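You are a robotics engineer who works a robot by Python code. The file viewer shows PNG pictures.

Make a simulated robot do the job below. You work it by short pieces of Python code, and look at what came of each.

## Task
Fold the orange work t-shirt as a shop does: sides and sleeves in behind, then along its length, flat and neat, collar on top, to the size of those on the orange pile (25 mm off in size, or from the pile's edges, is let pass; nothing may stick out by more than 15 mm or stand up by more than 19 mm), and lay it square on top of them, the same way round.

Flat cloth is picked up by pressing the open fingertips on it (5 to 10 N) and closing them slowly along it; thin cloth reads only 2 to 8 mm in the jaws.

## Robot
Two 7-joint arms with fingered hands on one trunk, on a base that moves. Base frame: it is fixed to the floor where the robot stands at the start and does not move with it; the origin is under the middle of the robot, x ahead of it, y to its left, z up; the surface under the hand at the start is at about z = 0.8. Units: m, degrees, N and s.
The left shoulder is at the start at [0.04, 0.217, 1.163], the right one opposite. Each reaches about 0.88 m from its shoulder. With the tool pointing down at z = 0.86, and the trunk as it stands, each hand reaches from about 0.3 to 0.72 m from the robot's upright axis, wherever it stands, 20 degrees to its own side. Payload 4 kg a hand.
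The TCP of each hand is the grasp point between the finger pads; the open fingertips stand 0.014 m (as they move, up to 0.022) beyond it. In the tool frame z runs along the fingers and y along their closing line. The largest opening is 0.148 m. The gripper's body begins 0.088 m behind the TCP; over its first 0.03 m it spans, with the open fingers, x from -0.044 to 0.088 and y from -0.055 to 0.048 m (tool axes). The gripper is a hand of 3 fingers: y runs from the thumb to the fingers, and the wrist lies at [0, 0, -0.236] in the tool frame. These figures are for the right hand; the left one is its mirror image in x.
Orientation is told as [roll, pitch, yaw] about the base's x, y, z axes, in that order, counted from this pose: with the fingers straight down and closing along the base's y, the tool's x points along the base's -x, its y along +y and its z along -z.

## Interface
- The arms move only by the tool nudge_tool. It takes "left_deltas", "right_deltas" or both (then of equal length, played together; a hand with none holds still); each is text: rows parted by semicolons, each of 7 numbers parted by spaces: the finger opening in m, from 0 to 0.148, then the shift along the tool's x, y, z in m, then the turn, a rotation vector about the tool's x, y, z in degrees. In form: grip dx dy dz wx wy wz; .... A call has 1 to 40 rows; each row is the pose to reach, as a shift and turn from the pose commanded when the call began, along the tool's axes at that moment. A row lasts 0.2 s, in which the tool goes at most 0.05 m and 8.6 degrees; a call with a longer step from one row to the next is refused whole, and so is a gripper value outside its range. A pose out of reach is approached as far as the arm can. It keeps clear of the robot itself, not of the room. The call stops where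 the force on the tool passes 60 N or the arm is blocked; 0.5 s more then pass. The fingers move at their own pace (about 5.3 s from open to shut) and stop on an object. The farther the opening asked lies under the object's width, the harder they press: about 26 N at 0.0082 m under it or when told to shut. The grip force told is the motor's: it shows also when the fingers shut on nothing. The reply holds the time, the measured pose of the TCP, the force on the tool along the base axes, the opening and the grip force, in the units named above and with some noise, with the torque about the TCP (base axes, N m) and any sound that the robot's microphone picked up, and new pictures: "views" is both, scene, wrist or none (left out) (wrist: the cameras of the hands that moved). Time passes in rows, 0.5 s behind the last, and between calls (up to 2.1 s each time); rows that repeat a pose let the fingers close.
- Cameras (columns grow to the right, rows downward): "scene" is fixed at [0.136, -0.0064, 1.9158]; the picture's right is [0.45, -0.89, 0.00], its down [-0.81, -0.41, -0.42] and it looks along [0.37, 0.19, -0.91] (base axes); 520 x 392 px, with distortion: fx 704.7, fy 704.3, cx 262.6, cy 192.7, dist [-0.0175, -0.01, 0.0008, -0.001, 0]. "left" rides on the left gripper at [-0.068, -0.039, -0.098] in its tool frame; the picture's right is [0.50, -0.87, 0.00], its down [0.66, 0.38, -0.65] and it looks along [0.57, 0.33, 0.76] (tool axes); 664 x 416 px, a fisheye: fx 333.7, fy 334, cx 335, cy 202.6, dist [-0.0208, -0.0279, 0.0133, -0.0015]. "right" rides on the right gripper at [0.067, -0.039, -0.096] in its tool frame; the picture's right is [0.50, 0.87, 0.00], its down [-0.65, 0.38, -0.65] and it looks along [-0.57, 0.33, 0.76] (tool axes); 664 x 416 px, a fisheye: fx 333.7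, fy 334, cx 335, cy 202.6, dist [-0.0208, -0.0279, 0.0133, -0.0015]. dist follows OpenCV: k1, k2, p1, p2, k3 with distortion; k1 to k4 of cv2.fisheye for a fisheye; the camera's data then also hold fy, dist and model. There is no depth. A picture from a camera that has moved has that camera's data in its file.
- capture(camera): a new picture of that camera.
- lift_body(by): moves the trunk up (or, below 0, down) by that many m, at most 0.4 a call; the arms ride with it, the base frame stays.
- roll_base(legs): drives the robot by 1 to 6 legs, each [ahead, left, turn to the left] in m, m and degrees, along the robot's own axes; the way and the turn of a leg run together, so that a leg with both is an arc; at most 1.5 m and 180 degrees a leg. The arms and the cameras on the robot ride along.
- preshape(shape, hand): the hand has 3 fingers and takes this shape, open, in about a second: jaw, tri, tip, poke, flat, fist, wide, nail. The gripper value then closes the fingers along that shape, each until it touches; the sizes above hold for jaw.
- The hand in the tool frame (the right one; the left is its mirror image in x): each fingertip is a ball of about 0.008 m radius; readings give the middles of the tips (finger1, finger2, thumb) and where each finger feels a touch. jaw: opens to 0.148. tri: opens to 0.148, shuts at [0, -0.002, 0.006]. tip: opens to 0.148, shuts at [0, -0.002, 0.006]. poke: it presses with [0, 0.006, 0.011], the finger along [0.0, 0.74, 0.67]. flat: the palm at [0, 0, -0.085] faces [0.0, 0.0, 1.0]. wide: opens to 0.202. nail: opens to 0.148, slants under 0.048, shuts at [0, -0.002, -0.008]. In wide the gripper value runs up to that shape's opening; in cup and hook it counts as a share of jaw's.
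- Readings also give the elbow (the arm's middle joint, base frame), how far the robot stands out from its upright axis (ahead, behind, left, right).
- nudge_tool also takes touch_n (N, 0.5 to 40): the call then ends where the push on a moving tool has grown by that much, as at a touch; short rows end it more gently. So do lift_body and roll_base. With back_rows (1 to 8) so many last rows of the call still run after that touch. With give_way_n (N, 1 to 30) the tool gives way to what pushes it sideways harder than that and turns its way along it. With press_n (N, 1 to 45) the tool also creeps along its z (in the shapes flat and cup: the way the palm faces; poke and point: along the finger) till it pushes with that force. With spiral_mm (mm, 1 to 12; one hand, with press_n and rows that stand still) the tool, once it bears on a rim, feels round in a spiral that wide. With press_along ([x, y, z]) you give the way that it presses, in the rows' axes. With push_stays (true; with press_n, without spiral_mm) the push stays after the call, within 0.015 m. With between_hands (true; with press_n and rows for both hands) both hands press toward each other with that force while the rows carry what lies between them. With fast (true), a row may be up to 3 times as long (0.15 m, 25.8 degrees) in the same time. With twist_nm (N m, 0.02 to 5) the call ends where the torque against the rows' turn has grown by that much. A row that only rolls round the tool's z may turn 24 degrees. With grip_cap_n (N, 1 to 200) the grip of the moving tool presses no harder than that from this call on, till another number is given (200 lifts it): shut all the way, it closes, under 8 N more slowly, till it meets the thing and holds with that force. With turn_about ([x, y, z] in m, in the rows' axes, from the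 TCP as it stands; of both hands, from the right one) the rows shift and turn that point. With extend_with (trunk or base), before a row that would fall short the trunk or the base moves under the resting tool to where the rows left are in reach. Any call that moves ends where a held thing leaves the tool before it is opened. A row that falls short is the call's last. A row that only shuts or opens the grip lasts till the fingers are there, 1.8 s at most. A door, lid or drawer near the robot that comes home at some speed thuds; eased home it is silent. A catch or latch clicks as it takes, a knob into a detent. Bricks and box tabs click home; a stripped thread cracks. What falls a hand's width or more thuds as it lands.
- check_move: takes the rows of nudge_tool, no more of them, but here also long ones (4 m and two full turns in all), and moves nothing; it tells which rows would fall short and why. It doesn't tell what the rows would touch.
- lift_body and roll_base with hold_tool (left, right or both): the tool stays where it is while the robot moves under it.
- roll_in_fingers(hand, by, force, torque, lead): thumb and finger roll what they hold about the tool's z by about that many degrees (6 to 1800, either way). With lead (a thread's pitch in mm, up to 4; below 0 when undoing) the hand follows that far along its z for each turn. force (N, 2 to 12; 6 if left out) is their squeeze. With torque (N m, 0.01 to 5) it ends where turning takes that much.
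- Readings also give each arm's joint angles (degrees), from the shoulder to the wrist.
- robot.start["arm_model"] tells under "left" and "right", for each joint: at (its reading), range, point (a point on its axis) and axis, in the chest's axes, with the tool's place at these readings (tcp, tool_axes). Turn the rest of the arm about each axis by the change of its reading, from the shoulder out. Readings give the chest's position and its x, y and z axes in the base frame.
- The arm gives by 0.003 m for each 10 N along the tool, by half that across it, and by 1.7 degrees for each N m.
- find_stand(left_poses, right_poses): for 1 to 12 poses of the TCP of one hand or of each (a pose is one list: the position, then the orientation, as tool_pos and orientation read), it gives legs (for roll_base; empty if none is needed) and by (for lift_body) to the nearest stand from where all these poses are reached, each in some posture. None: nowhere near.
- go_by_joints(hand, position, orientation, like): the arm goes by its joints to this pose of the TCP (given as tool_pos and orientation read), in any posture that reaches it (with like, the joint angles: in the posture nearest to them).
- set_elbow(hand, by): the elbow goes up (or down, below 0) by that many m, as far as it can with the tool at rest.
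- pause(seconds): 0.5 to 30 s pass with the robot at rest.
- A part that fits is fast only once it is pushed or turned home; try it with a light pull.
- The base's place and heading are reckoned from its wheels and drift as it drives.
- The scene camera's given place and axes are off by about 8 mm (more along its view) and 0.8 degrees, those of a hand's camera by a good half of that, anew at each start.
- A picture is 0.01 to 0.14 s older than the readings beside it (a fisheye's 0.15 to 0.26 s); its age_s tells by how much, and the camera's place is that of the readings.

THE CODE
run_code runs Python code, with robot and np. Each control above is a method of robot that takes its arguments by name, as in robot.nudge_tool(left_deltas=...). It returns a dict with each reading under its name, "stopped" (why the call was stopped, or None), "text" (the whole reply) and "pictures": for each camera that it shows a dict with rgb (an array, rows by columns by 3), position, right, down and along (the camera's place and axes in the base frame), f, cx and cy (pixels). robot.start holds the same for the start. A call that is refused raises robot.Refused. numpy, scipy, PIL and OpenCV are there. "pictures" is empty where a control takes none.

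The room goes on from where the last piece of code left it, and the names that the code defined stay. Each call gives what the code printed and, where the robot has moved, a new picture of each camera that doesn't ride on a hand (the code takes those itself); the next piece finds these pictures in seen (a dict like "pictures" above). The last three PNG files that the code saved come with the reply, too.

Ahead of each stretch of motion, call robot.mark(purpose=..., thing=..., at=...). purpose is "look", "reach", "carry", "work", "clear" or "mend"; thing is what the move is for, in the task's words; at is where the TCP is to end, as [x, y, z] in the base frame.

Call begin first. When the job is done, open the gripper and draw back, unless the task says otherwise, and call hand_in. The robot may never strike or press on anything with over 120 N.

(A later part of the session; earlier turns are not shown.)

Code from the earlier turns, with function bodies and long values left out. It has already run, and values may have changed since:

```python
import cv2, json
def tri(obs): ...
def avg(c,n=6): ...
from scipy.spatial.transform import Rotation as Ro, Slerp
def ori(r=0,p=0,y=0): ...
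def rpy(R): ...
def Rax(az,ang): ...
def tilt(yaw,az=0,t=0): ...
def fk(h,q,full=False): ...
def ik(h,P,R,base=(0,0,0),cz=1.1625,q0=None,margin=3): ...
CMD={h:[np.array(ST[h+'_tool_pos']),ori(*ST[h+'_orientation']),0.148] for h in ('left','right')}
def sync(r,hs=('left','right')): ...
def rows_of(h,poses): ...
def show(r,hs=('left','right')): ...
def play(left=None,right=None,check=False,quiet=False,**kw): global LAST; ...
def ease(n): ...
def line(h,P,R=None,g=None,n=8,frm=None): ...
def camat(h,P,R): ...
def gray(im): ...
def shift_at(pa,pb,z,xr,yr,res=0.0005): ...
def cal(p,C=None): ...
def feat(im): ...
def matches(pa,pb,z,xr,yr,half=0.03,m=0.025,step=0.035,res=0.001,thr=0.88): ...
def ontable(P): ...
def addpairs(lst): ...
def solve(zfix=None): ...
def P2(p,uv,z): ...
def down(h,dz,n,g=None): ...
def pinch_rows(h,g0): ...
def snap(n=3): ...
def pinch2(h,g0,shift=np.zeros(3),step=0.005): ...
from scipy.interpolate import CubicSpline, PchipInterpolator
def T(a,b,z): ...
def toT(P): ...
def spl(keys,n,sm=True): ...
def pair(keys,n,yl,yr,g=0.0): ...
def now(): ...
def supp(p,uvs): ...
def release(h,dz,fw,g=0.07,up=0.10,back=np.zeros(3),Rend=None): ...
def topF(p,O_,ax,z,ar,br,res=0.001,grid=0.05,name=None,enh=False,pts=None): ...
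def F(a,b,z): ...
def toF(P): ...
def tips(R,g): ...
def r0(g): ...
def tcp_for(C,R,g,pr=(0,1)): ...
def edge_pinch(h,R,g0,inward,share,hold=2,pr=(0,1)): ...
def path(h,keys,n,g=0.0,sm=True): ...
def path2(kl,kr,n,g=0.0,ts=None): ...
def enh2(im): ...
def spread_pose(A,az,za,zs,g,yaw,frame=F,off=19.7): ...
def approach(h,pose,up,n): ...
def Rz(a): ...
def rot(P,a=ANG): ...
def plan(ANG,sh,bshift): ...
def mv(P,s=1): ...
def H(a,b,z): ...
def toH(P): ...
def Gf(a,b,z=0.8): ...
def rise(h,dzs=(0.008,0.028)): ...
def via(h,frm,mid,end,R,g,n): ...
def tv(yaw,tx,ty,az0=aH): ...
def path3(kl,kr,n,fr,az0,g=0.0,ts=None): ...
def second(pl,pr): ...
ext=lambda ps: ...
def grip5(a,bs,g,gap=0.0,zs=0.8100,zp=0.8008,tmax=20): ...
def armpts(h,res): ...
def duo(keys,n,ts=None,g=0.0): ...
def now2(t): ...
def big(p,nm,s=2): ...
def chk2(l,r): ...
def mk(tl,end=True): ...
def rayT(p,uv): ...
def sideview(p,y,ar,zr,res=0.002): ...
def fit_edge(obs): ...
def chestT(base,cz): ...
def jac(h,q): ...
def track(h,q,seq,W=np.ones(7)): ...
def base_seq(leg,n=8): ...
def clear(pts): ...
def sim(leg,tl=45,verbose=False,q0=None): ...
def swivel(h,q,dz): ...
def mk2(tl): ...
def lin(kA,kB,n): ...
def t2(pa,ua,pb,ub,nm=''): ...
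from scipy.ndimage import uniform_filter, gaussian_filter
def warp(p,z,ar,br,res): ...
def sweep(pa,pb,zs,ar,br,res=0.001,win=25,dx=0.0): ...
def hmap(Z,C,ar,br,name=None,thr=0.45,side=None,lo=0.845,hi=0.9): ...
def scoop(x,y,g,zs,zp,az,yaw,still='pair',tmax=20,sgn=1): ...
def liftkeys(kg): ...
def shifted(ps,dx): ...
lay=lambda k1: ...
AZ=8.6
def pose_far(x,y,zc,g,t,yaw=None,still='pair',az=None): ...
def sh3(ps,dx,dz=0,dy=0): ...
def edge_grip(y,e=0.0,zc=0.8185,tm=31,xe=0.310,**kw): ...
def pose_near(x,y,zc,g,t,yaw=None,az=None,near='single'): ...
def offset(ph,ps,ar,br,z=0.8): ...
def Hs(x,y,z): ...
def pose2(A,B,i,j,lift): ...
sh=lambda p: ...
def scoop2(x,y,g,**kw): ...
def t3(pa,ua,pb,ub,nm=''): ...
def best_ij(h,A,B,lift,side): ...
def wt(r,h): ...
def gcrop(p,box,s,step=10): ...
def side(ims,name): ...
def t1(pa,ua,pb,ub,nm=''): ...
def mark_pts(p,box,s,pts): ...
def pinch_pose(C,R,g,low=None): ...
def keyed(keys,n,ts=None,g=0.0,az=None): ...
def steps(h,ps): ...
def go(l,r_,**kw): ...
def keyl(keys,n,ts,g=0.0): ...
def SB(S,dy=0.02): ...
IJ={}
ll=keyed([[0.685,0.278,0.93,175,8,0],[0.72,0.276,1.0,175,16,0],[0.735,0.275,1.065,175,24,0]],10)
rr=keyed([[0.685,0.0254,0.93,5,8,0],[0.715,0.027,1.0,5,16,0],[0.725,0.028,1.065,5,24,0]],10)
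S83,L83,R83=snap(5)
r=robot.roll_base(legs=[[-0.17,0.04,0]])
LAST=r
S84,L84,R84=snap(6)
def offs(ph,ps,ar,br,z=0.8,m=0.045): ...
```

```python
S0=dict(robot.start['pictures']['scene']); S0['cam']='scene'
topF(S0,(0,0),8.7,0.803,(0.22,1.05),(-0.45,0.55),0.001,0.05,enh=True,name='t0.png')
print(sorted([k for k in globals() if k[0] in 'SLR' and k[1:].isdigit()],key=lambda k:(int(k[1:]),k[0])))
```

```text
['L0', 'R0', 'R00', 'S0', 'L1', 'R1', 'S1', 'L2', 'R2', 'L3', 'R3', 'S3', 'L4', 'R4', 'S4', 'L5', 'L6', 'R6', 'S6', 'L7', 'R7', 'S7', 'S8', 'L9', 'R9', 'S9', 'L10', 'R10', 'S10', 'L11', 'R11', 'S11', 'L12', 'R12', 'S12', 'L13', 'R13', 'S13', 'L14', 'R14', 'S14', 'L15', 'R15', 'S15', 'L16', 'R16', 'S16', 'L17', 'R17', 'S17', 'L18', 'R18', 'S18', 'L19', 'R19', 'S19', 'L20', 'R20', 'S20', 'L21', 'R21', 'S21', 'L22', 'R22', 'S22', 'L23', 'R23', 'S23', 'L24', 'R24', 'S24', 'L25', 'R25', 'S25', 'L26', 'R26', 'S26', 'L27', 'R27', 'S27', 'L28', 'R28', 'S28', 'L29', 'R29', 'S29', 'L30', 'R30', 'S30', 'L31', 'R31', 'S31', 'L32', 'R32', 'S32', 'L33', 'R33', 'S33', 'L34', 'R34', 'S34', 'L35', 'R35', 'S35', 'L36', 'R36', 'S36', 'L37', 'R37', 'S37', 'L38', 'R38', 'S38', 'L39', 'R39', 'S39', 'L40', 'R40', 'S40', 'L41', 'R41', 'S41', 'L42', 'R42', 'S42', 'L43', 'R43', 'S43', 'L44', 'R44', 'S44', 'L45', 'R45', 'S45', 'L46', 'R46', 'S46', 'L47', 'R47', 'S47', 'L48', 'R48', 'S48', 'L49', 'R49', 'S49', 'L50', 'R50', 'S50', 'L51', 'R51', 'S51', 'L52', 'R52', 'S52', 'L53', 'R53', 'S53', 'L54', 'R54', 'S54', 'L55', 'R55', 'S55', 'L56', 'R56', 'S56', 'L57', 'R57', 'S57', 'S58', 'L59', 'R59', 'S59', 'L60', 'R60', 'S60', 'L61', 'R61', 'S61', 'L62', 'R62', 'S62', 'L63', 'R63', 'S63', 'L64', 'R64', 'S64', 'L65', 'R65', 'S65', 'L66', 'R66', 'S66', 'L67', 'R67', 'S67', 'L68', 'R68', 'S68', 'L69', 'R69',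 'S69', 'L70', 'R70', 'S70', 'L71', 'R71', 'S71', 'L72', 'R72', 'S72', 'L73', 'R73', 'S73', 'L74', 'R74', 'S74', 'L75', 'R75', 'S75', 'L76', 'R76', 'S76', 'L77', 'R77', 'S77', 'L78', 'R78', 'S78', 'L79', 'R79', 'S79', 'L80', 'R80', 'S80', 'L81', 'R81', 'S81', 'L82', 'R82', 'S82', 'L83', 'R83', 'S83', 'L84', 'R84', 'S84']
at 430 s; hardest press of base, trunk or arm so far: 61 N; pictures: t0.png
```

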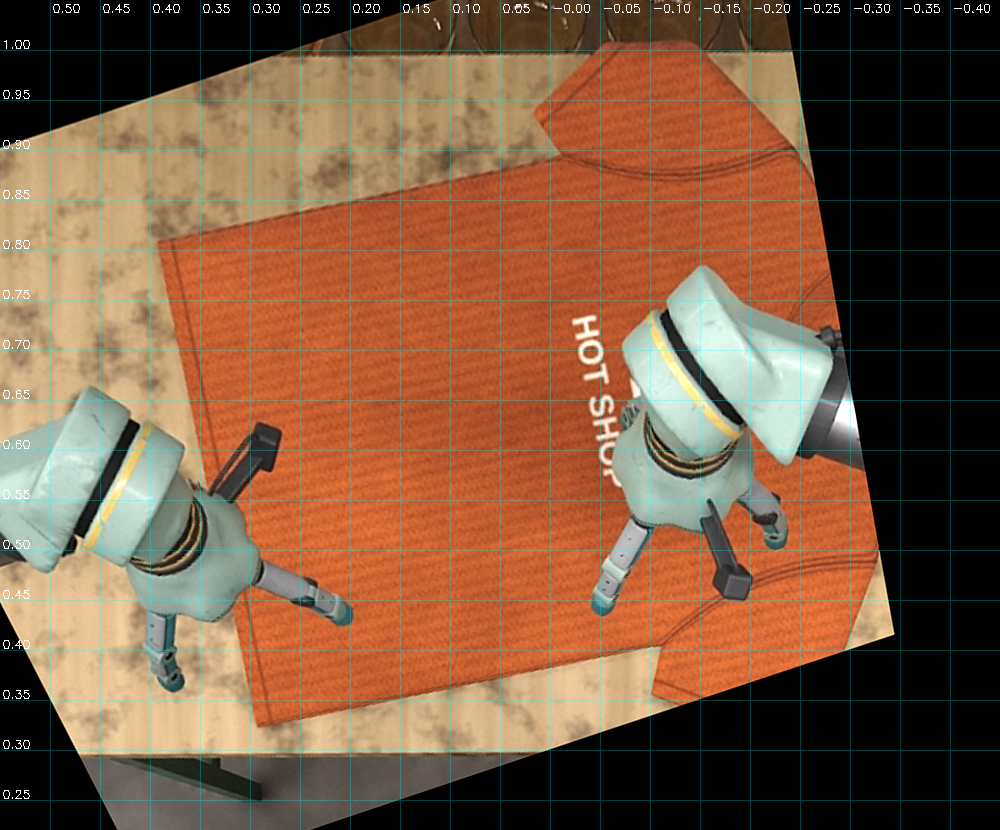

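```python
def duo2(keys,n,ts=None,g=0.0,yl=150,yr=30,even=False):
    "keys: cx,cy,z, azimuth (from the table's axis), separation, tilt toward that azimuth"
    keys=np.array(keys,float)
    if ts is None: ts=np.r_[0,np.cumsum(np.linalg.norm(np.diff(keys[:,:3],axis=0),axis=1)+0.002*np.abs(np.diff(keys[:,3]))+0.002*np.abs(np.diff(keys[:,5])))]
    ts=np.array(ts,float)/ts[-1]; l=[];r=[]
    for cx,cy,z,az,s,t in PchipInterpolator(ts,keys)(np.linspace(0,1,n+1)[1:] if even else np.minimum(ease(n),1)):
        az=az+AZ; lf=Rz(az)@[0,1.,0]; C=T(cx,cy,z)
        l.append((C+lf*s/2,tilt(az+yl,az,t),g)); r.append((C-lf*s/2,tilt(az+yr,az,t),g))
    return l,r
k0=now2(24); k0[3]-=AZ; print(np.round(k0,3))
ll,rr=duo2([k0,[0.48,0.19,1.035,-5,0.247,27],[0.40,0.187,0.948,-8,0.247,31],[0.358,0.185,0.875,-9.4,0.247,33],[0.349,0.1845,0.829,-9.4,0.247,33]],17,yl=177,yr=7)
print(steps('left',ll),steps('right',rr),toT(ll[-1][0]),toT(rr[-1][0]))
robot.mark(purpose='work',thing="orange t-shirt's lengthwise fold",at=[float(x) for x in rr[-1][0]])
r=go(ll,rr)
S85,L85,R85=snap(6); big(L85,'l',2); big(R85,'r',2); big(S85,'s',2)
```

```text
[ 0.561  0.191  1.062 -2.265  0.247 24.   ]
(np.float64(0.0253), np.float64(1.27)) (np.float64(0.0268), np.float64(1.15)) [0.36938338 0.30630627 0.829     ] [0.32861662 0.06269373 0.829     ]
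t 434.3 stopped None
left [0.319, 0.3586, 0.8285] [-1.8, 32.8, 175.6] F [-0.3, 1.3, 0.1] gap 0.0011 gf 26.2 q [89.4, 37.7, -100.2, 130.2, -159.4, 95.3, 146.6]
   tips [[-0.0052, 0.0042, 0.0024], [0.0104, 0.0072, 0.0052], [-0.0003, -0.0041, 0.005]] elbow [0.128, 0.63, 1.07]
right [0.3155, 0.112, 0.8291] [-4.5, -32.6, 7.7] F [-0.7, -2.3, 1.4] gap 0.0168 gf 26.0 q [99.7, 27.5, -113.1, 136.5, -160.6, 107.2, 172.5]
   tips [[0.0071, 0.0034, 0.0019], [-0.007, 0.0014, 0.0012], [0.0, -0.0096, 0.0023]] elbow [0.279, -0.133, 1.124]
base [-0.1423, 0.1624, 9.1] chest [-0.1435, 0.1647, 1.0777]
   left joints allow a turn about the tool's z of [360.0, -30.0]
   right joints allow a turn about the tool's z of [0.0, -360.0]
   hardest press of base, trunk or arm so far 61 N
   stops so far 1
at 435 s; hardest press of base, trunk or arm so far: 61 N; pictures: scene, l.png, r.png, s.png
```

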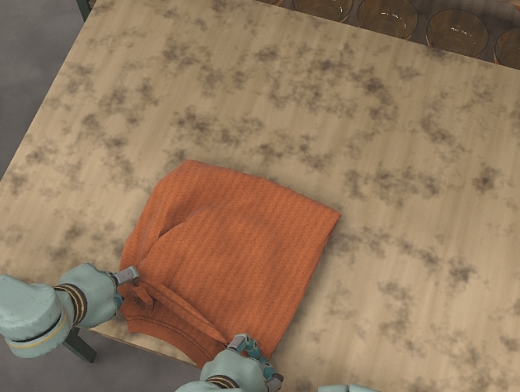

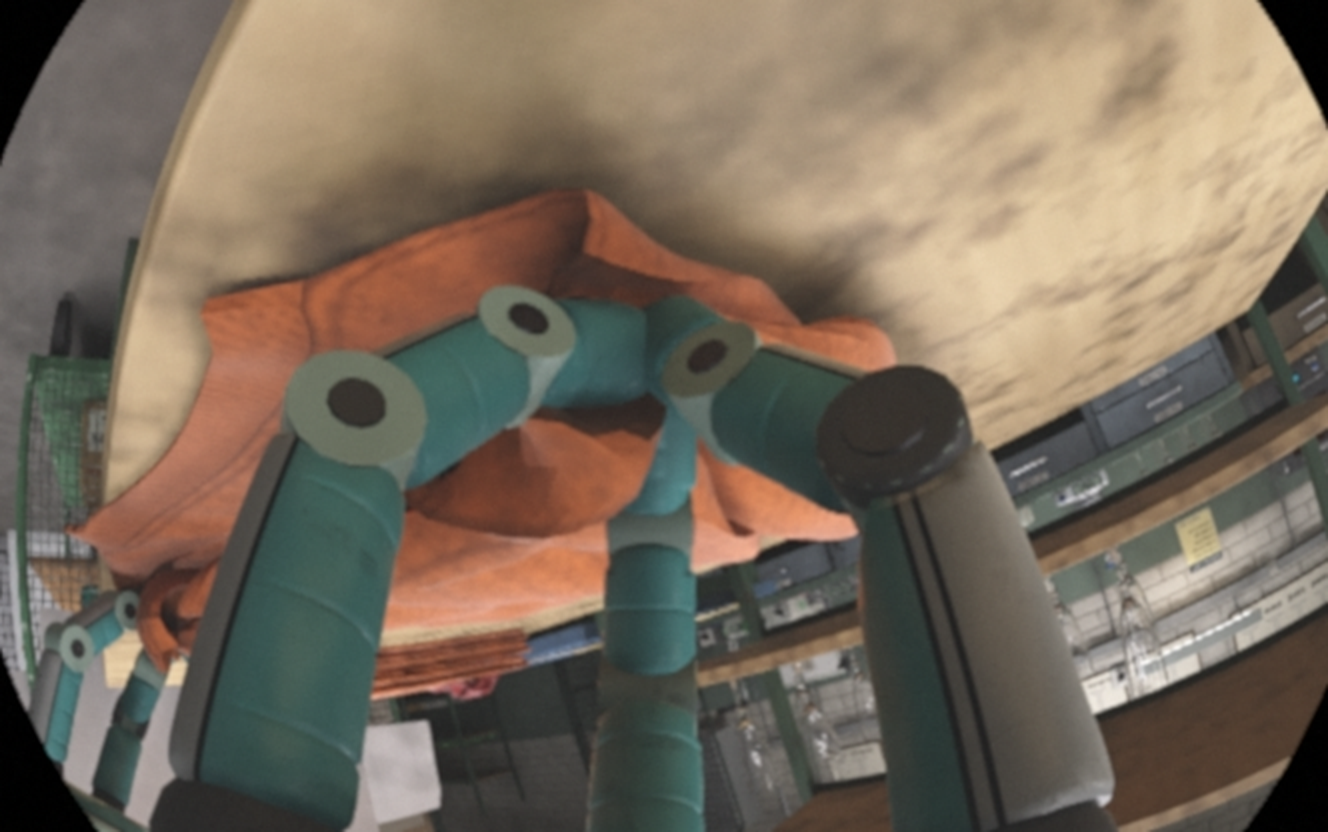

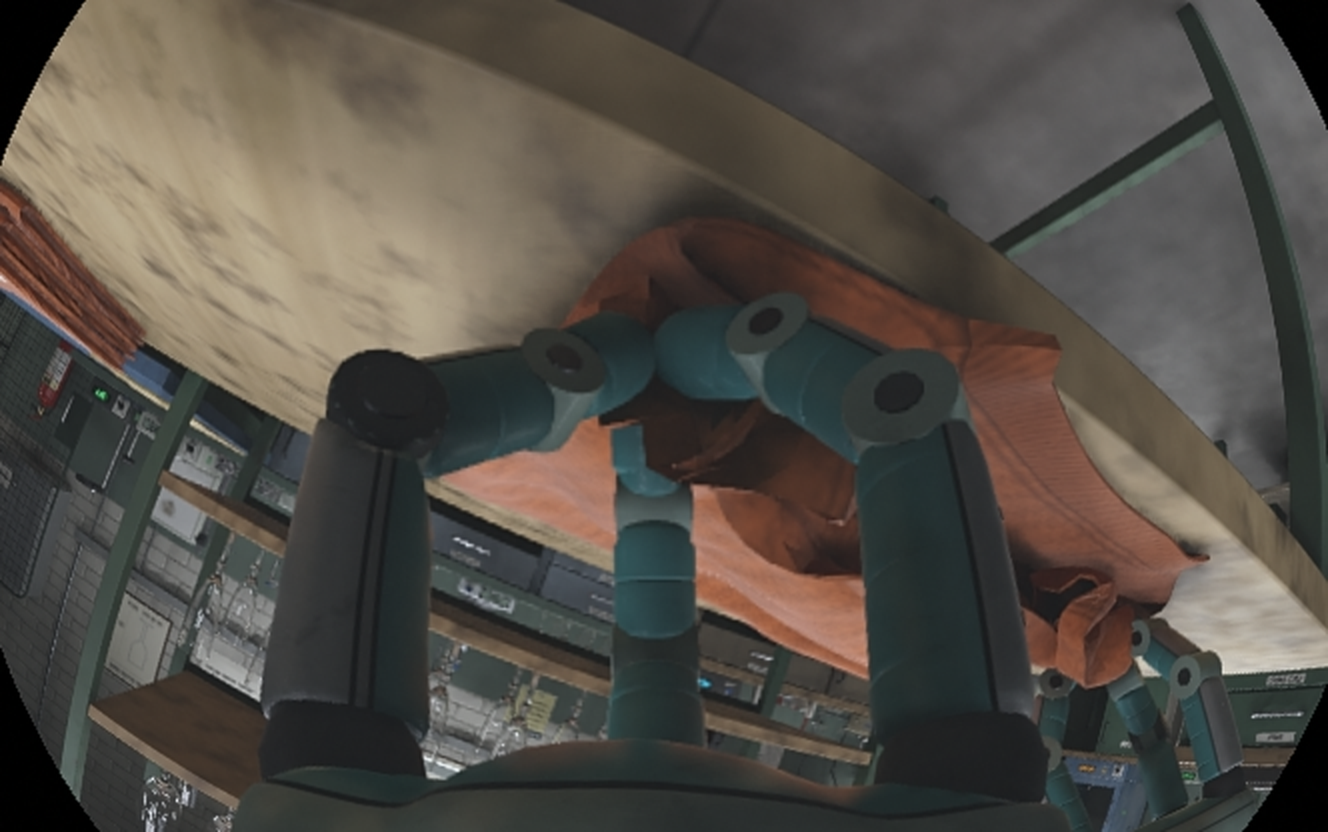

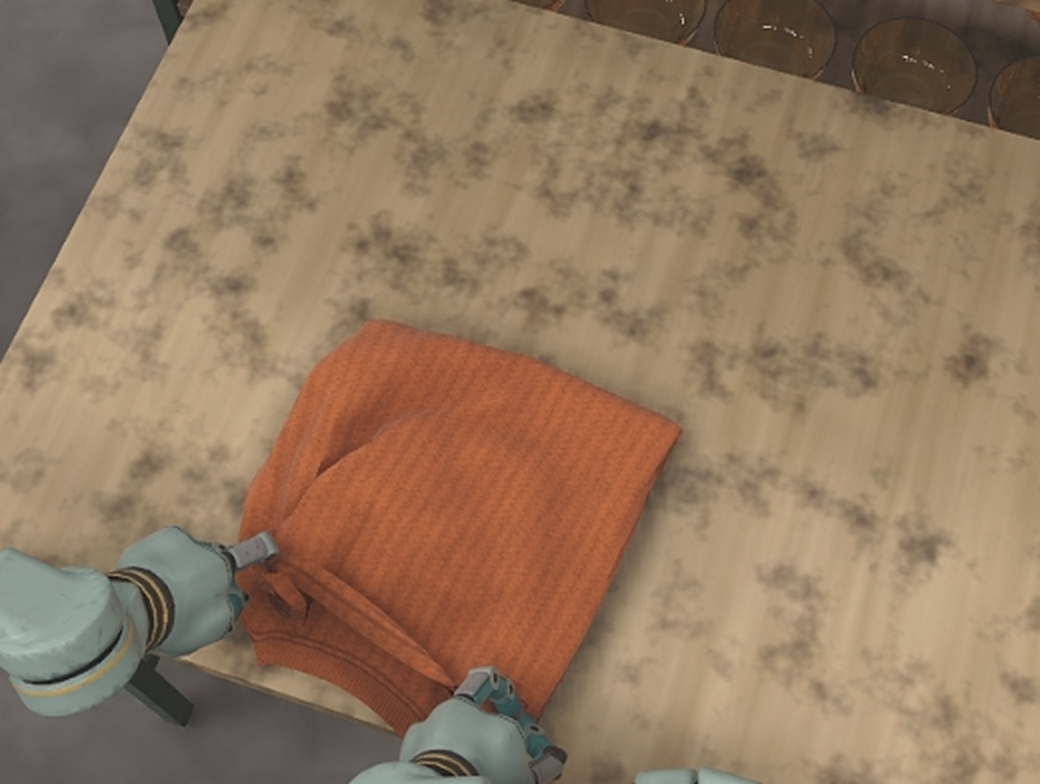

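```python
def SH(S): 
    "scene camera put into the wheel-reckoned frame"
    q=dict(S); Rr=Rz(1.6); c=T(0.33,0.18,0); q['position']=Rr@(S['position']-c)+c+T(-0.004,0.014,0)
    for k in ('right','down','along'): q[k]=Rr@np.array(S[k])
    return q
S85,L85,R85=snap(10)
topF(SH(S85),(0,0),8.7,0.818,(0.26,0.70),(-0.02,0.38),0.0005,0.02,enh=True,name='ts.png')
a=topF(L85,(0,0),8.7,0.808,(0.26,0.46),(0.16,0.36),0.0003,0.02,enh=True); b=topF(R85,(0,0),8.7,0.808,(0.26,0.46),(0.02,0.22),0.0003,0.02,enh=True); side([a,b],'tt.png')
side([gcrop(R85,(480,260,620,370),6),gcrop(L85,(20,250,140,360),6)],'c1.png')
```

```text
at 435 s; hardest press of base, trunk or arm so far: 61 N; pictures: ts.png, tt.png, c1.png
```

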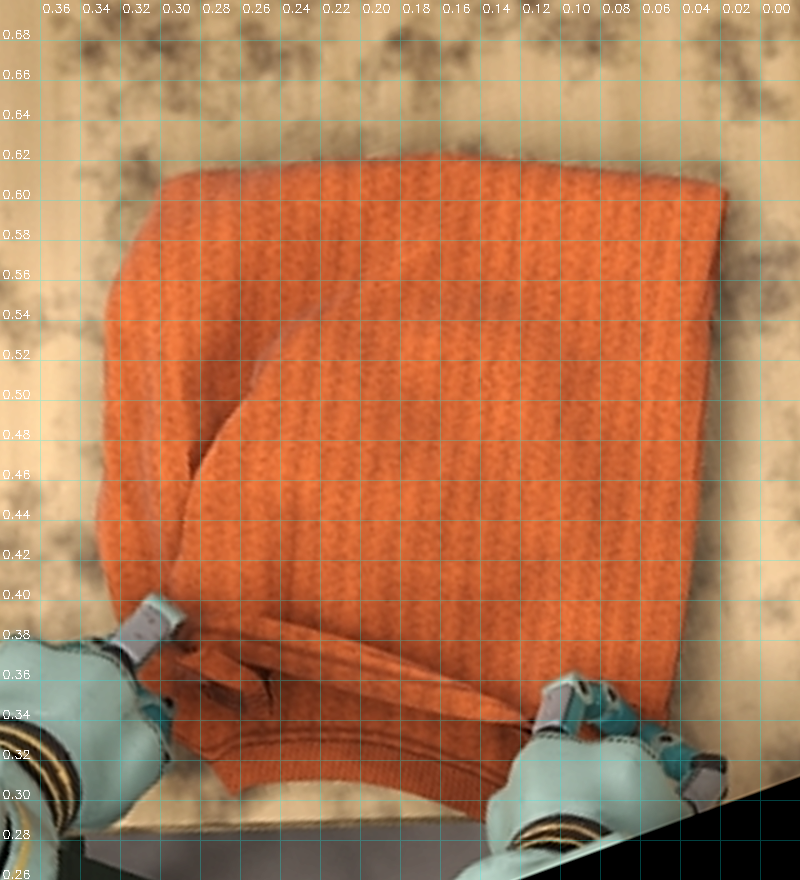

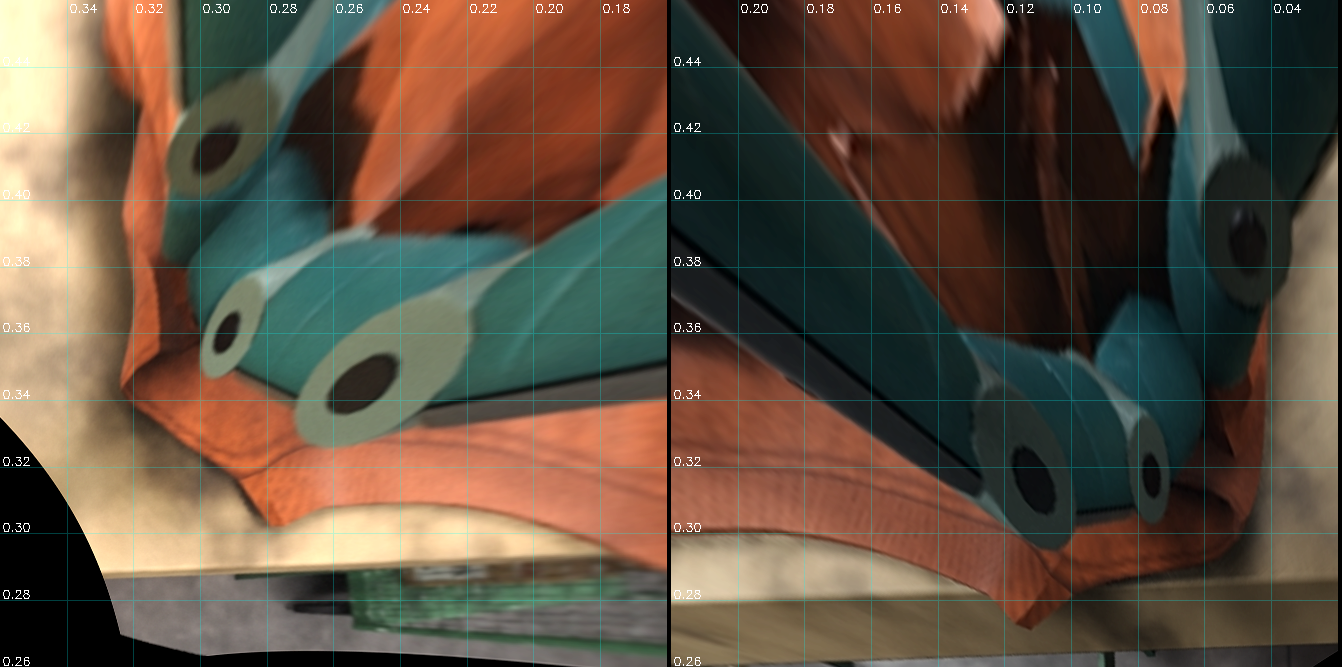

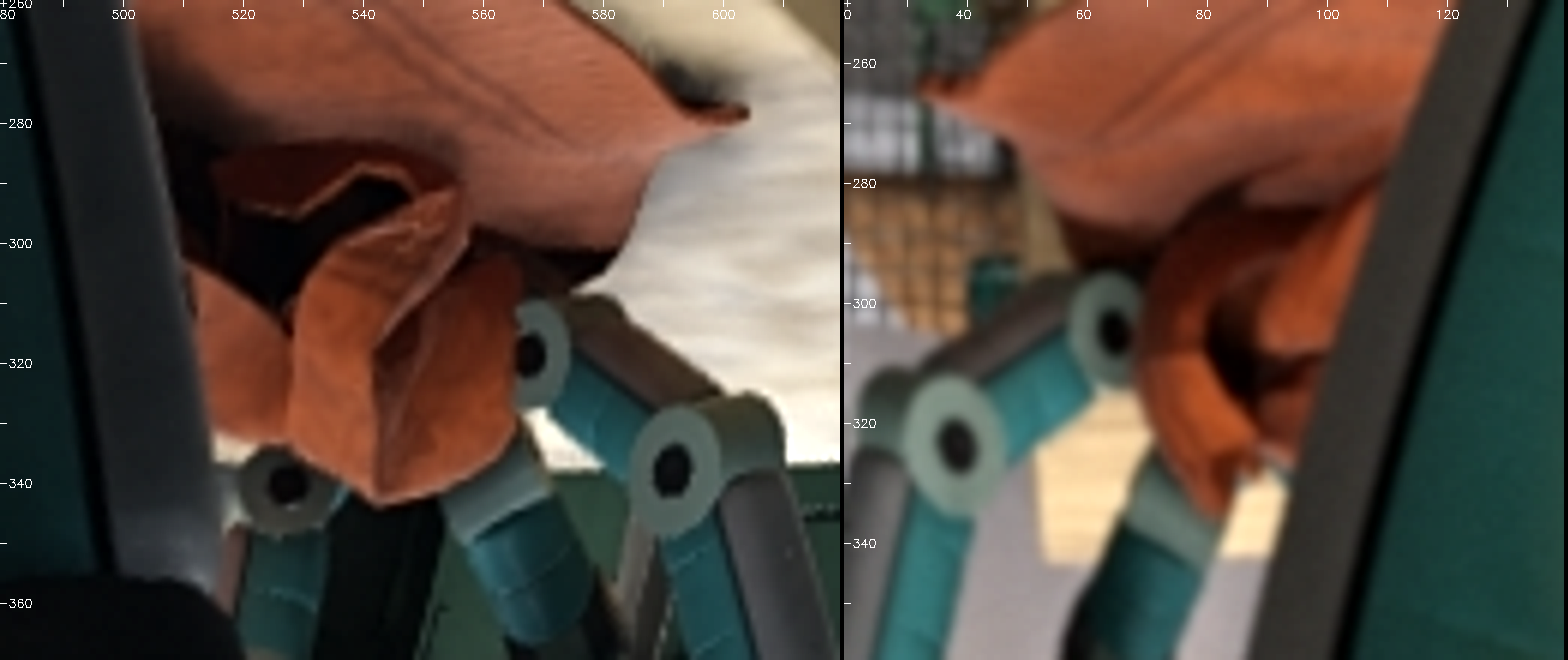

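```python
r=LAST; print(wt(r,'left'),wt(r,'right'),IJ)
print('table edge',[toT(P2(L85,u,0.8003)).round(4).tolist() for u in [(270,0),(200,120),(150,260),(118,420)]],[toT(P2(R85,u,0.8003)).round(4).tolist() for u in [(300,0),(560,115),(850,265),(1100,425)]])
print('corners',[toT(P2(L85,u,z)).round(4).tolist() for u,z in [((585,192),0.812),((303,280),0.804),((205,298),0.804)]],[toT(P2(R85,u,z)).round(4).tolist() for u,z in [((680,220),0.81),((968,320),0.804),((1058,338),0.804)]])
def nf(h,xF,yF,zF,d,al,lift,az=0.0,g=None):
    "far fingertip at (xF,yF,zF); the near one d from it, al degrees lower, on the line of azimuth az"
    F=T(xF,yF,zF); u=Rz(AZ+az)@[1.,0,0]; N=F-d*(np.cos(np.radians(al))*u+np.sin(np.radians(al))*np.array([0,0,1.]))
    P,R,g_=pose2(N,F,*IJ[h],lift); return (P,R,g_ if g is None else g)
for h in ('left','right'):
    w=wt(r,h); F=w[IJ[h][1]]
    best=min(((np.degrees(Ro.from_matrix(nf(h,*F,0.028,al,lf,az)[1]@CMD[h][1].T).magnitude()),al,lf,az) for al in range(28,38) for lf in range(-6,7) for az in range(-20,5)))
    print(h,F,best,toT(nf(h,*F,0.02,*best[1:])[0]).round(4),toT(CMD[h][0]).round(4))
```

```text
[array([0.3794, 0.2967, 0.8296]), array([0.3657, 0.3029, 0.8236]), array([0.3729, 0.3098, 0.8242])] [array([0.3241, 0.0663, 0.8235]), array([0.3354, 0.0642, 0.8318]), array([0.3295, 0.0532, 0.8278])] {'left': (1, 0), 'right': (0, 1)}
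table edge [[0.2915, 0.326, 0.8003], [0.2909, 0.3061, 0.8003], [0.2919, 0.2756, 0.8003], [0.2948, 0.2152, 0.8003]] [[0.2973, -0.0379, 0.8003], [0.2994, 0.0211, 0.8003], [0.2967, 0.0813, 0.8003], [0.2913, 0.1579, 0.8003]]
corners [[0.3399, 0.3261, 0.812], [0.3183, 0.2833, 0.804], [0.3034, 0.2734, 0.804]] [[0.298, 0.0484, 0.81], [0.2865, 0.1038, 0.804], [0.275, 0.1181, 0.804]]
left [0.3794 0.2967 0.8296] (np.float64(0.06804234552411215), 33, 2, -13) [0.3692 0.3048 0.8294] [0.3694 0.3063 0.829 ]
right [0.3354 0.0642 0.8318] (np.float64(0.5202846178607328), 33, 5, -1) [0.3234 0.0592 0.8318] [0.3286 0.0627 0.829 ]
at 435 s; hardest press of base, trunk or arm so far: 61 N; pictures: none, as the robot has not moved
```

```python
def nfk(h,keys,ts,gs=None):
    "keys: xF,yF,zF,d,alpha,lift,az at row times ts"
    out=PchipInterpolator(ts,np.array(keys,float))(np.arange(1,ts[-1]+1))
    return [nf(h,*k,g=None if gs is None else gs[n]) for n,k in enumerate(out)]
ts=[0,3,8]
kL=[[0.3794,0.2967,0.8296,0.018,33,2,-13],[0.373,0.3025,0.8235,0.020,17,3,-12],[0.372,0.3035,0.8195,0.040,0,5,-10]]
kR=[[0.3354,0.0642,0.8318,0.018,33,5,-1],[0.334,0.065,0.8235,0.020,17,5,-1],[0.334,0.065,0.8195,0.040,0,5,-2]]
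gs=[0,0,0,0.019,0.023,0.026,0.029,0.0295]
oL=nfk('left',kL,ts,gs); oR=nfk('right',kR,ts,gs)
kL2=[kL[-1],kL[-1],[0.312,0.306,0.8195,0.054,4,7,0]]; kR2=[kR[-1],kR[-1],[0.315,0.064,0.8195,0.054,4,7,3]]
dL=nfk('left',kL2,[0,2,11]); dR=nfk('right',kR2,[0,2,11])
def hook(h,xF,yF,az):
    k=[[xF,yF,0.8195,0.054,4,7,az],[xF,yF,0.8200,0.060,18,9,az],[xF,yF,0.8200,0.060,30,11,az],[xF,yF,0.8200,0.046,35,11,az],[xF-0.002,yF,0.8215,0.036,27,9,az],[xF-0.004,yF,0.824,0.026,20,6,az],[xF-0.005,yF,0.8255,0.022,18,5,az]]
    ps=nfk(h,k,[0,2,4,8,11,14,16]); ps=[(P,R,g if n<13 else [0.010,0.004,0][n-13]) for n,(P,R,g) in enumerate(ps)]
    return ps+[(ps[-1][0],ps[-1][1],0.0)]*3
hL=hook('left',0.312,0.306,0); hR=hook('right',0.315,0.064,3)
print(steps('left',oL+dL+hL),steps('right',oR+dR+hR))
print(chk2(oL+dL+hL,oR+dR+hR))
for dx in (-0.04,-0.07): print(dx,chk2(sh3((oL+dL+hL)[::2],dx),sh3((oR+dR+hR)[::2],dx)))
```

```text
(np.float64(0.0136), np.float64(7.33)) (np.float64(0.0058), np.float64(7.33))
left hand would fall short: row 25, 26, 27, 28 (row 25: joint 5, 7 at its end (1 is at the shoulder); short by 0.003 m and 3.0 degrees; another posture of the arm reaches the last pose; with extend_with the robot looks for a place from which the rows are in reach)
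right hand would fall short: row 25, 26, 27, 28 (row 25: joint 4, 5, 7 at its end (1 is at the shoulder); short by 0.002 m and 3.0 degrees; another posture of the arm reaches the last pose; with extend_with the robot looks for a place from which the rows are in reach)
-0.04 every row is in reach
-0.07 every row is in reach
at 435 s; hardest press of base, trunk or arm so far: 61 N; pictures: scene
```

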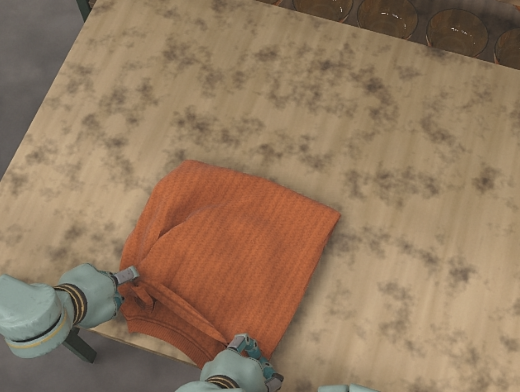

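```python
robot.mark(purpose='work',thing="orange t-shirt's shoulders",at=[float(x) for x in dR[-1][0]])
r=robot.roll_base(legs=[[-0.05,0,0]],hold_tool='both'); LAST=r; old={h:list(CMD[h]) for h in CMD}; sync(r); show(r); print([toT(CMD[h][0]-old[h][0]).round(4) for h in CMD])
S86,L86,R86=snap(5)
print('table edge'); 
a=topF(L86,(0,0),8.7,0.808,(0.26,0.46),(0.16,0.36),0.0003,0.02,enh=True); b=topF(R86,(0,0),8.7,0.808,(0.26,0.46),(0.02,0.22),0.0003,0.02,enh=True); side([a,b],'tt.png')
print(offs(L86,L85,(0.31,0.40),(0.345,0.41),m=0.012),offs(R86,R85,(0.31,0.40),(-0.06,0.02),m=0.012))
```

```text
t 437.6 stopped None
left [0.32, 0.3595, 0.8287] [-2.0, 33.1, 175.4] F [-0.4, 0.9, -0.2] gap 0.0011 gf 25.7 q [89.1, 36.6, -98.9, 119.8, -154.7, 88.7, 141.3]
   tips [[-0.0052, 0.0042, 0.0024], [0.0104, 0.0072, 0.0052], [-0.0003, -0.0041, 0.005]] elbow [0.084, 0.617, 1.07]
right [0.3159, 0.1115, 0.8286] [-4.5, -32.6, 7.7] F [-0.4, -2.7, 1.5] gap 0.0165 gf 25.8 q [98.5, 29.0, -111.2, 126.8, -157.2, 100.8, 165.6]
   tips [[0.0071, 0.0034, 0.0019], [-0.007, 0.0014, 0.0012], [0.0, -0.0096, 0.0023]] elbow [0.228, -0.149, 1.117]
base [-0.1969, 0.1575, 9.2] chest [-0.1919, 0.1569, 1.0782]
   hardest press of base, trunk or arm so far 61 N
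   stops so far 1
[array([ 0.0013,  0.0007, -0.0003]), array([ 0.0005, -0.0003, -0.0004])]
table edge
(0.002, 0.001, 0.98) (0.001, -0.002, 0.72)
at 438 s; hardest press of base, trunk or arm so far: 61 N; pictures: scene, tt.png
```

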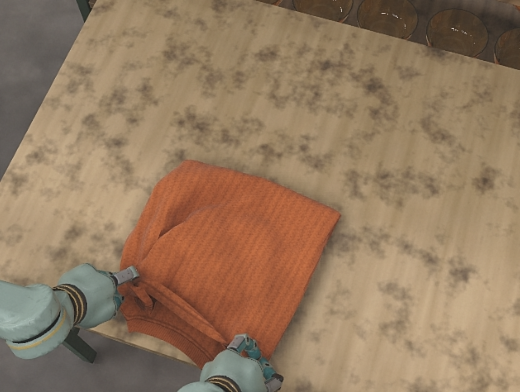

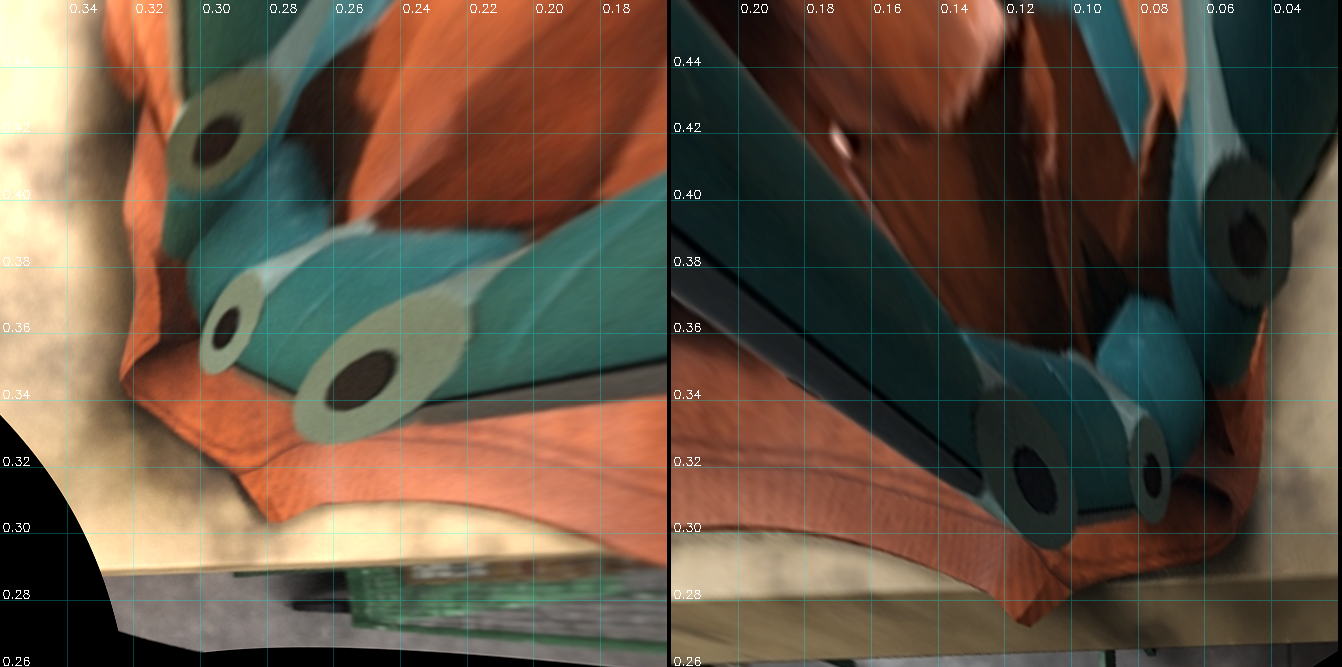

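```python
print(chk2(oL+dL+hL,oR+dR+hR))
robot.mark(purpose='work',thing="orange t-shirt's shoulders",at=[float(x) for x in dR[-1][0]])
r=go(oL,oR,quiet=True); print(r['left_ft_force'],r['right_ft_force'],wt(r,'left'),wt(r,'right'))
S87,L87,R87=snap(4); big(L87,'l',2); big(R87,'r',2)
```

```text
every row is in reach
[0.8, 0.3, 0.1] [0.5, 0.7, 0.3] [array([0.3742, 0.2997, 0.8196]), array([0.334 , 0.3102, 0.8206]), array([0.3582, 0.3397, 0.8235])] [array([0.2943, 0.0661, 0.8204]), array([0.3334, 0.0648, 0.8206]), array([0.3128, 0.0313, 0.8232])]
at 440 s; hardest press of base, trunk or arm so far: 61 N; pictures: scene, l.png, r.png
```

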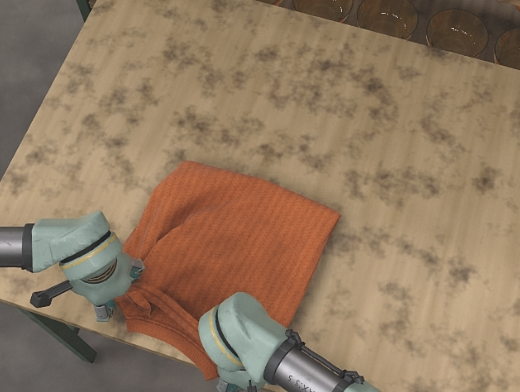

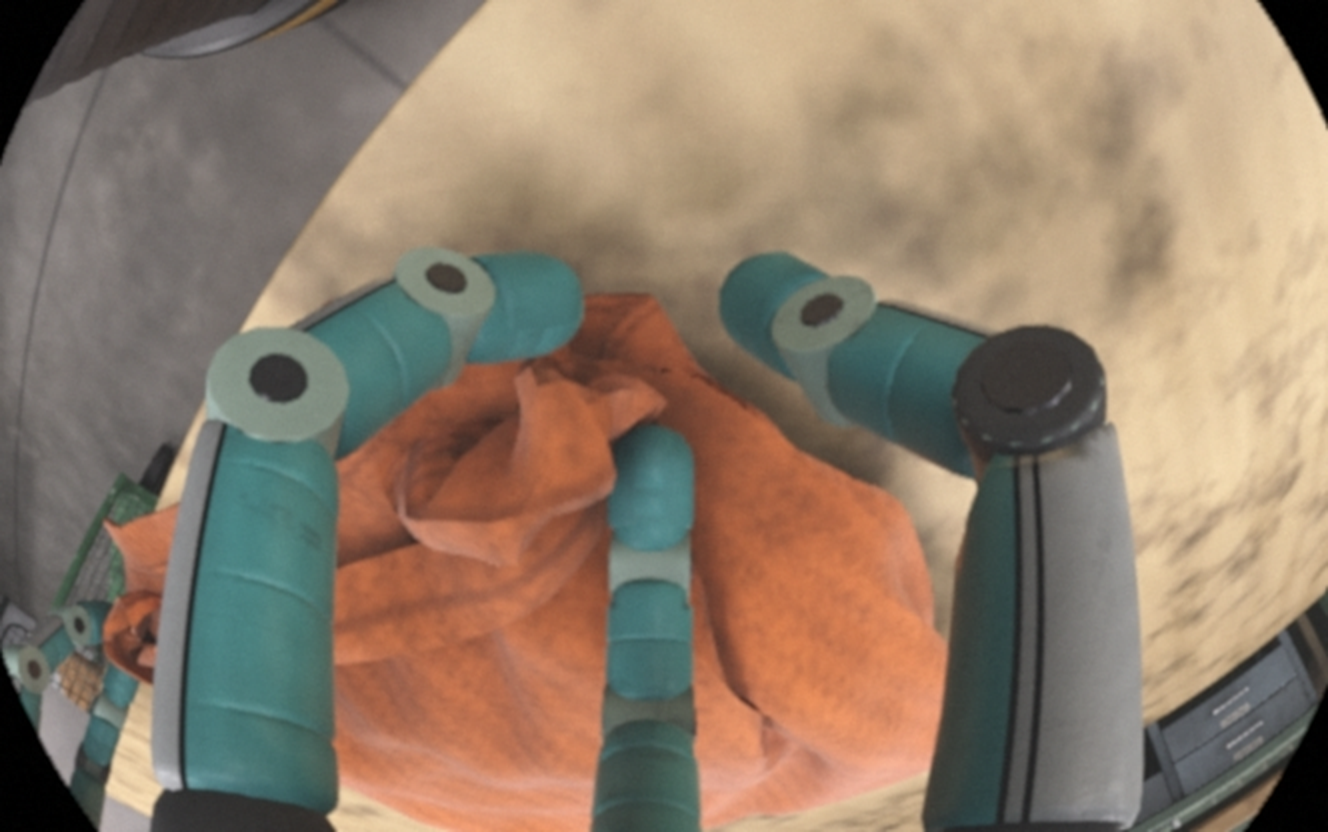

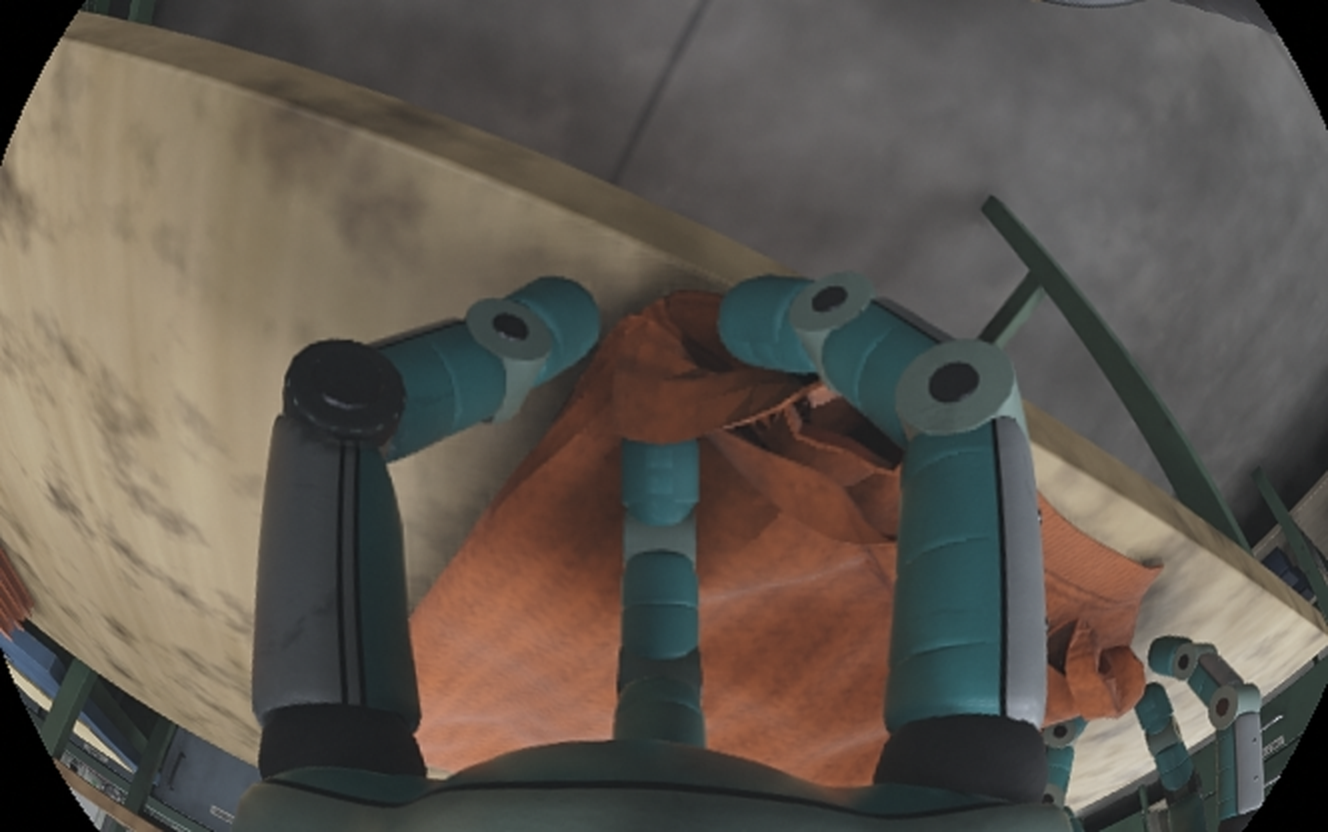

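```python
kL2=[kL[-1],[0.372,0.3035,0.8175,0.040,-2,5,-10],[0.372,0.3035,0.8175,0.040,-2,5,-10],[0.312,0.306,0.8175,0.054,2,7,0]]
kR2=[kR[-1],[0.334,0.065,0.8175,0.040,-2,5,-2],[0.334,0.065,0.8175,0.040,-2,5,-2],[0.315,0.064,0.8175,0.054,2,7,3]]
dL=nfk('left',kL2,[0,1,4,13]); dR=nfk('right',kR2,[0,1,4,13])
r=go(dL,dR,press_n=4,quiet=True); print(r['left_ft_force'],r['right_ft_force'],wt(r,'left'),wt(r,'right'))
S88,L88,R88=snap(6); big(L88,'l',2); big(R88,'r',2)
a=topF(L88,(0,0),8.7,0.805,(0.22,0.42),(0.17,0.37),0.0003,0.02,enh=True); b=topF(R88,(0,0),8.7,0.805,(0.22,0.42),(0.0,0.2),0.0003,0.02,enh=True); side([a,b],'tt.png')
```

```text
[2.4, 0.3, 4.5] [1.2, 0.4, 3.1] [array([0.3152, 0.3036, 0.8161]), array([0.2596, 0.3051, 0.8138]), array([0.2868, 0.351 , 0.8209])] [array([0.2617, 0.0612, 0.8128]), array([0.3164, 0.0657, 0.816 ]), array([0.2909, 0.0165, 0.8199])]
at 445 s; hardest press of base, trunk or arm so far: 61 N; pictures: scene, l.png, r.png, tt.png
```

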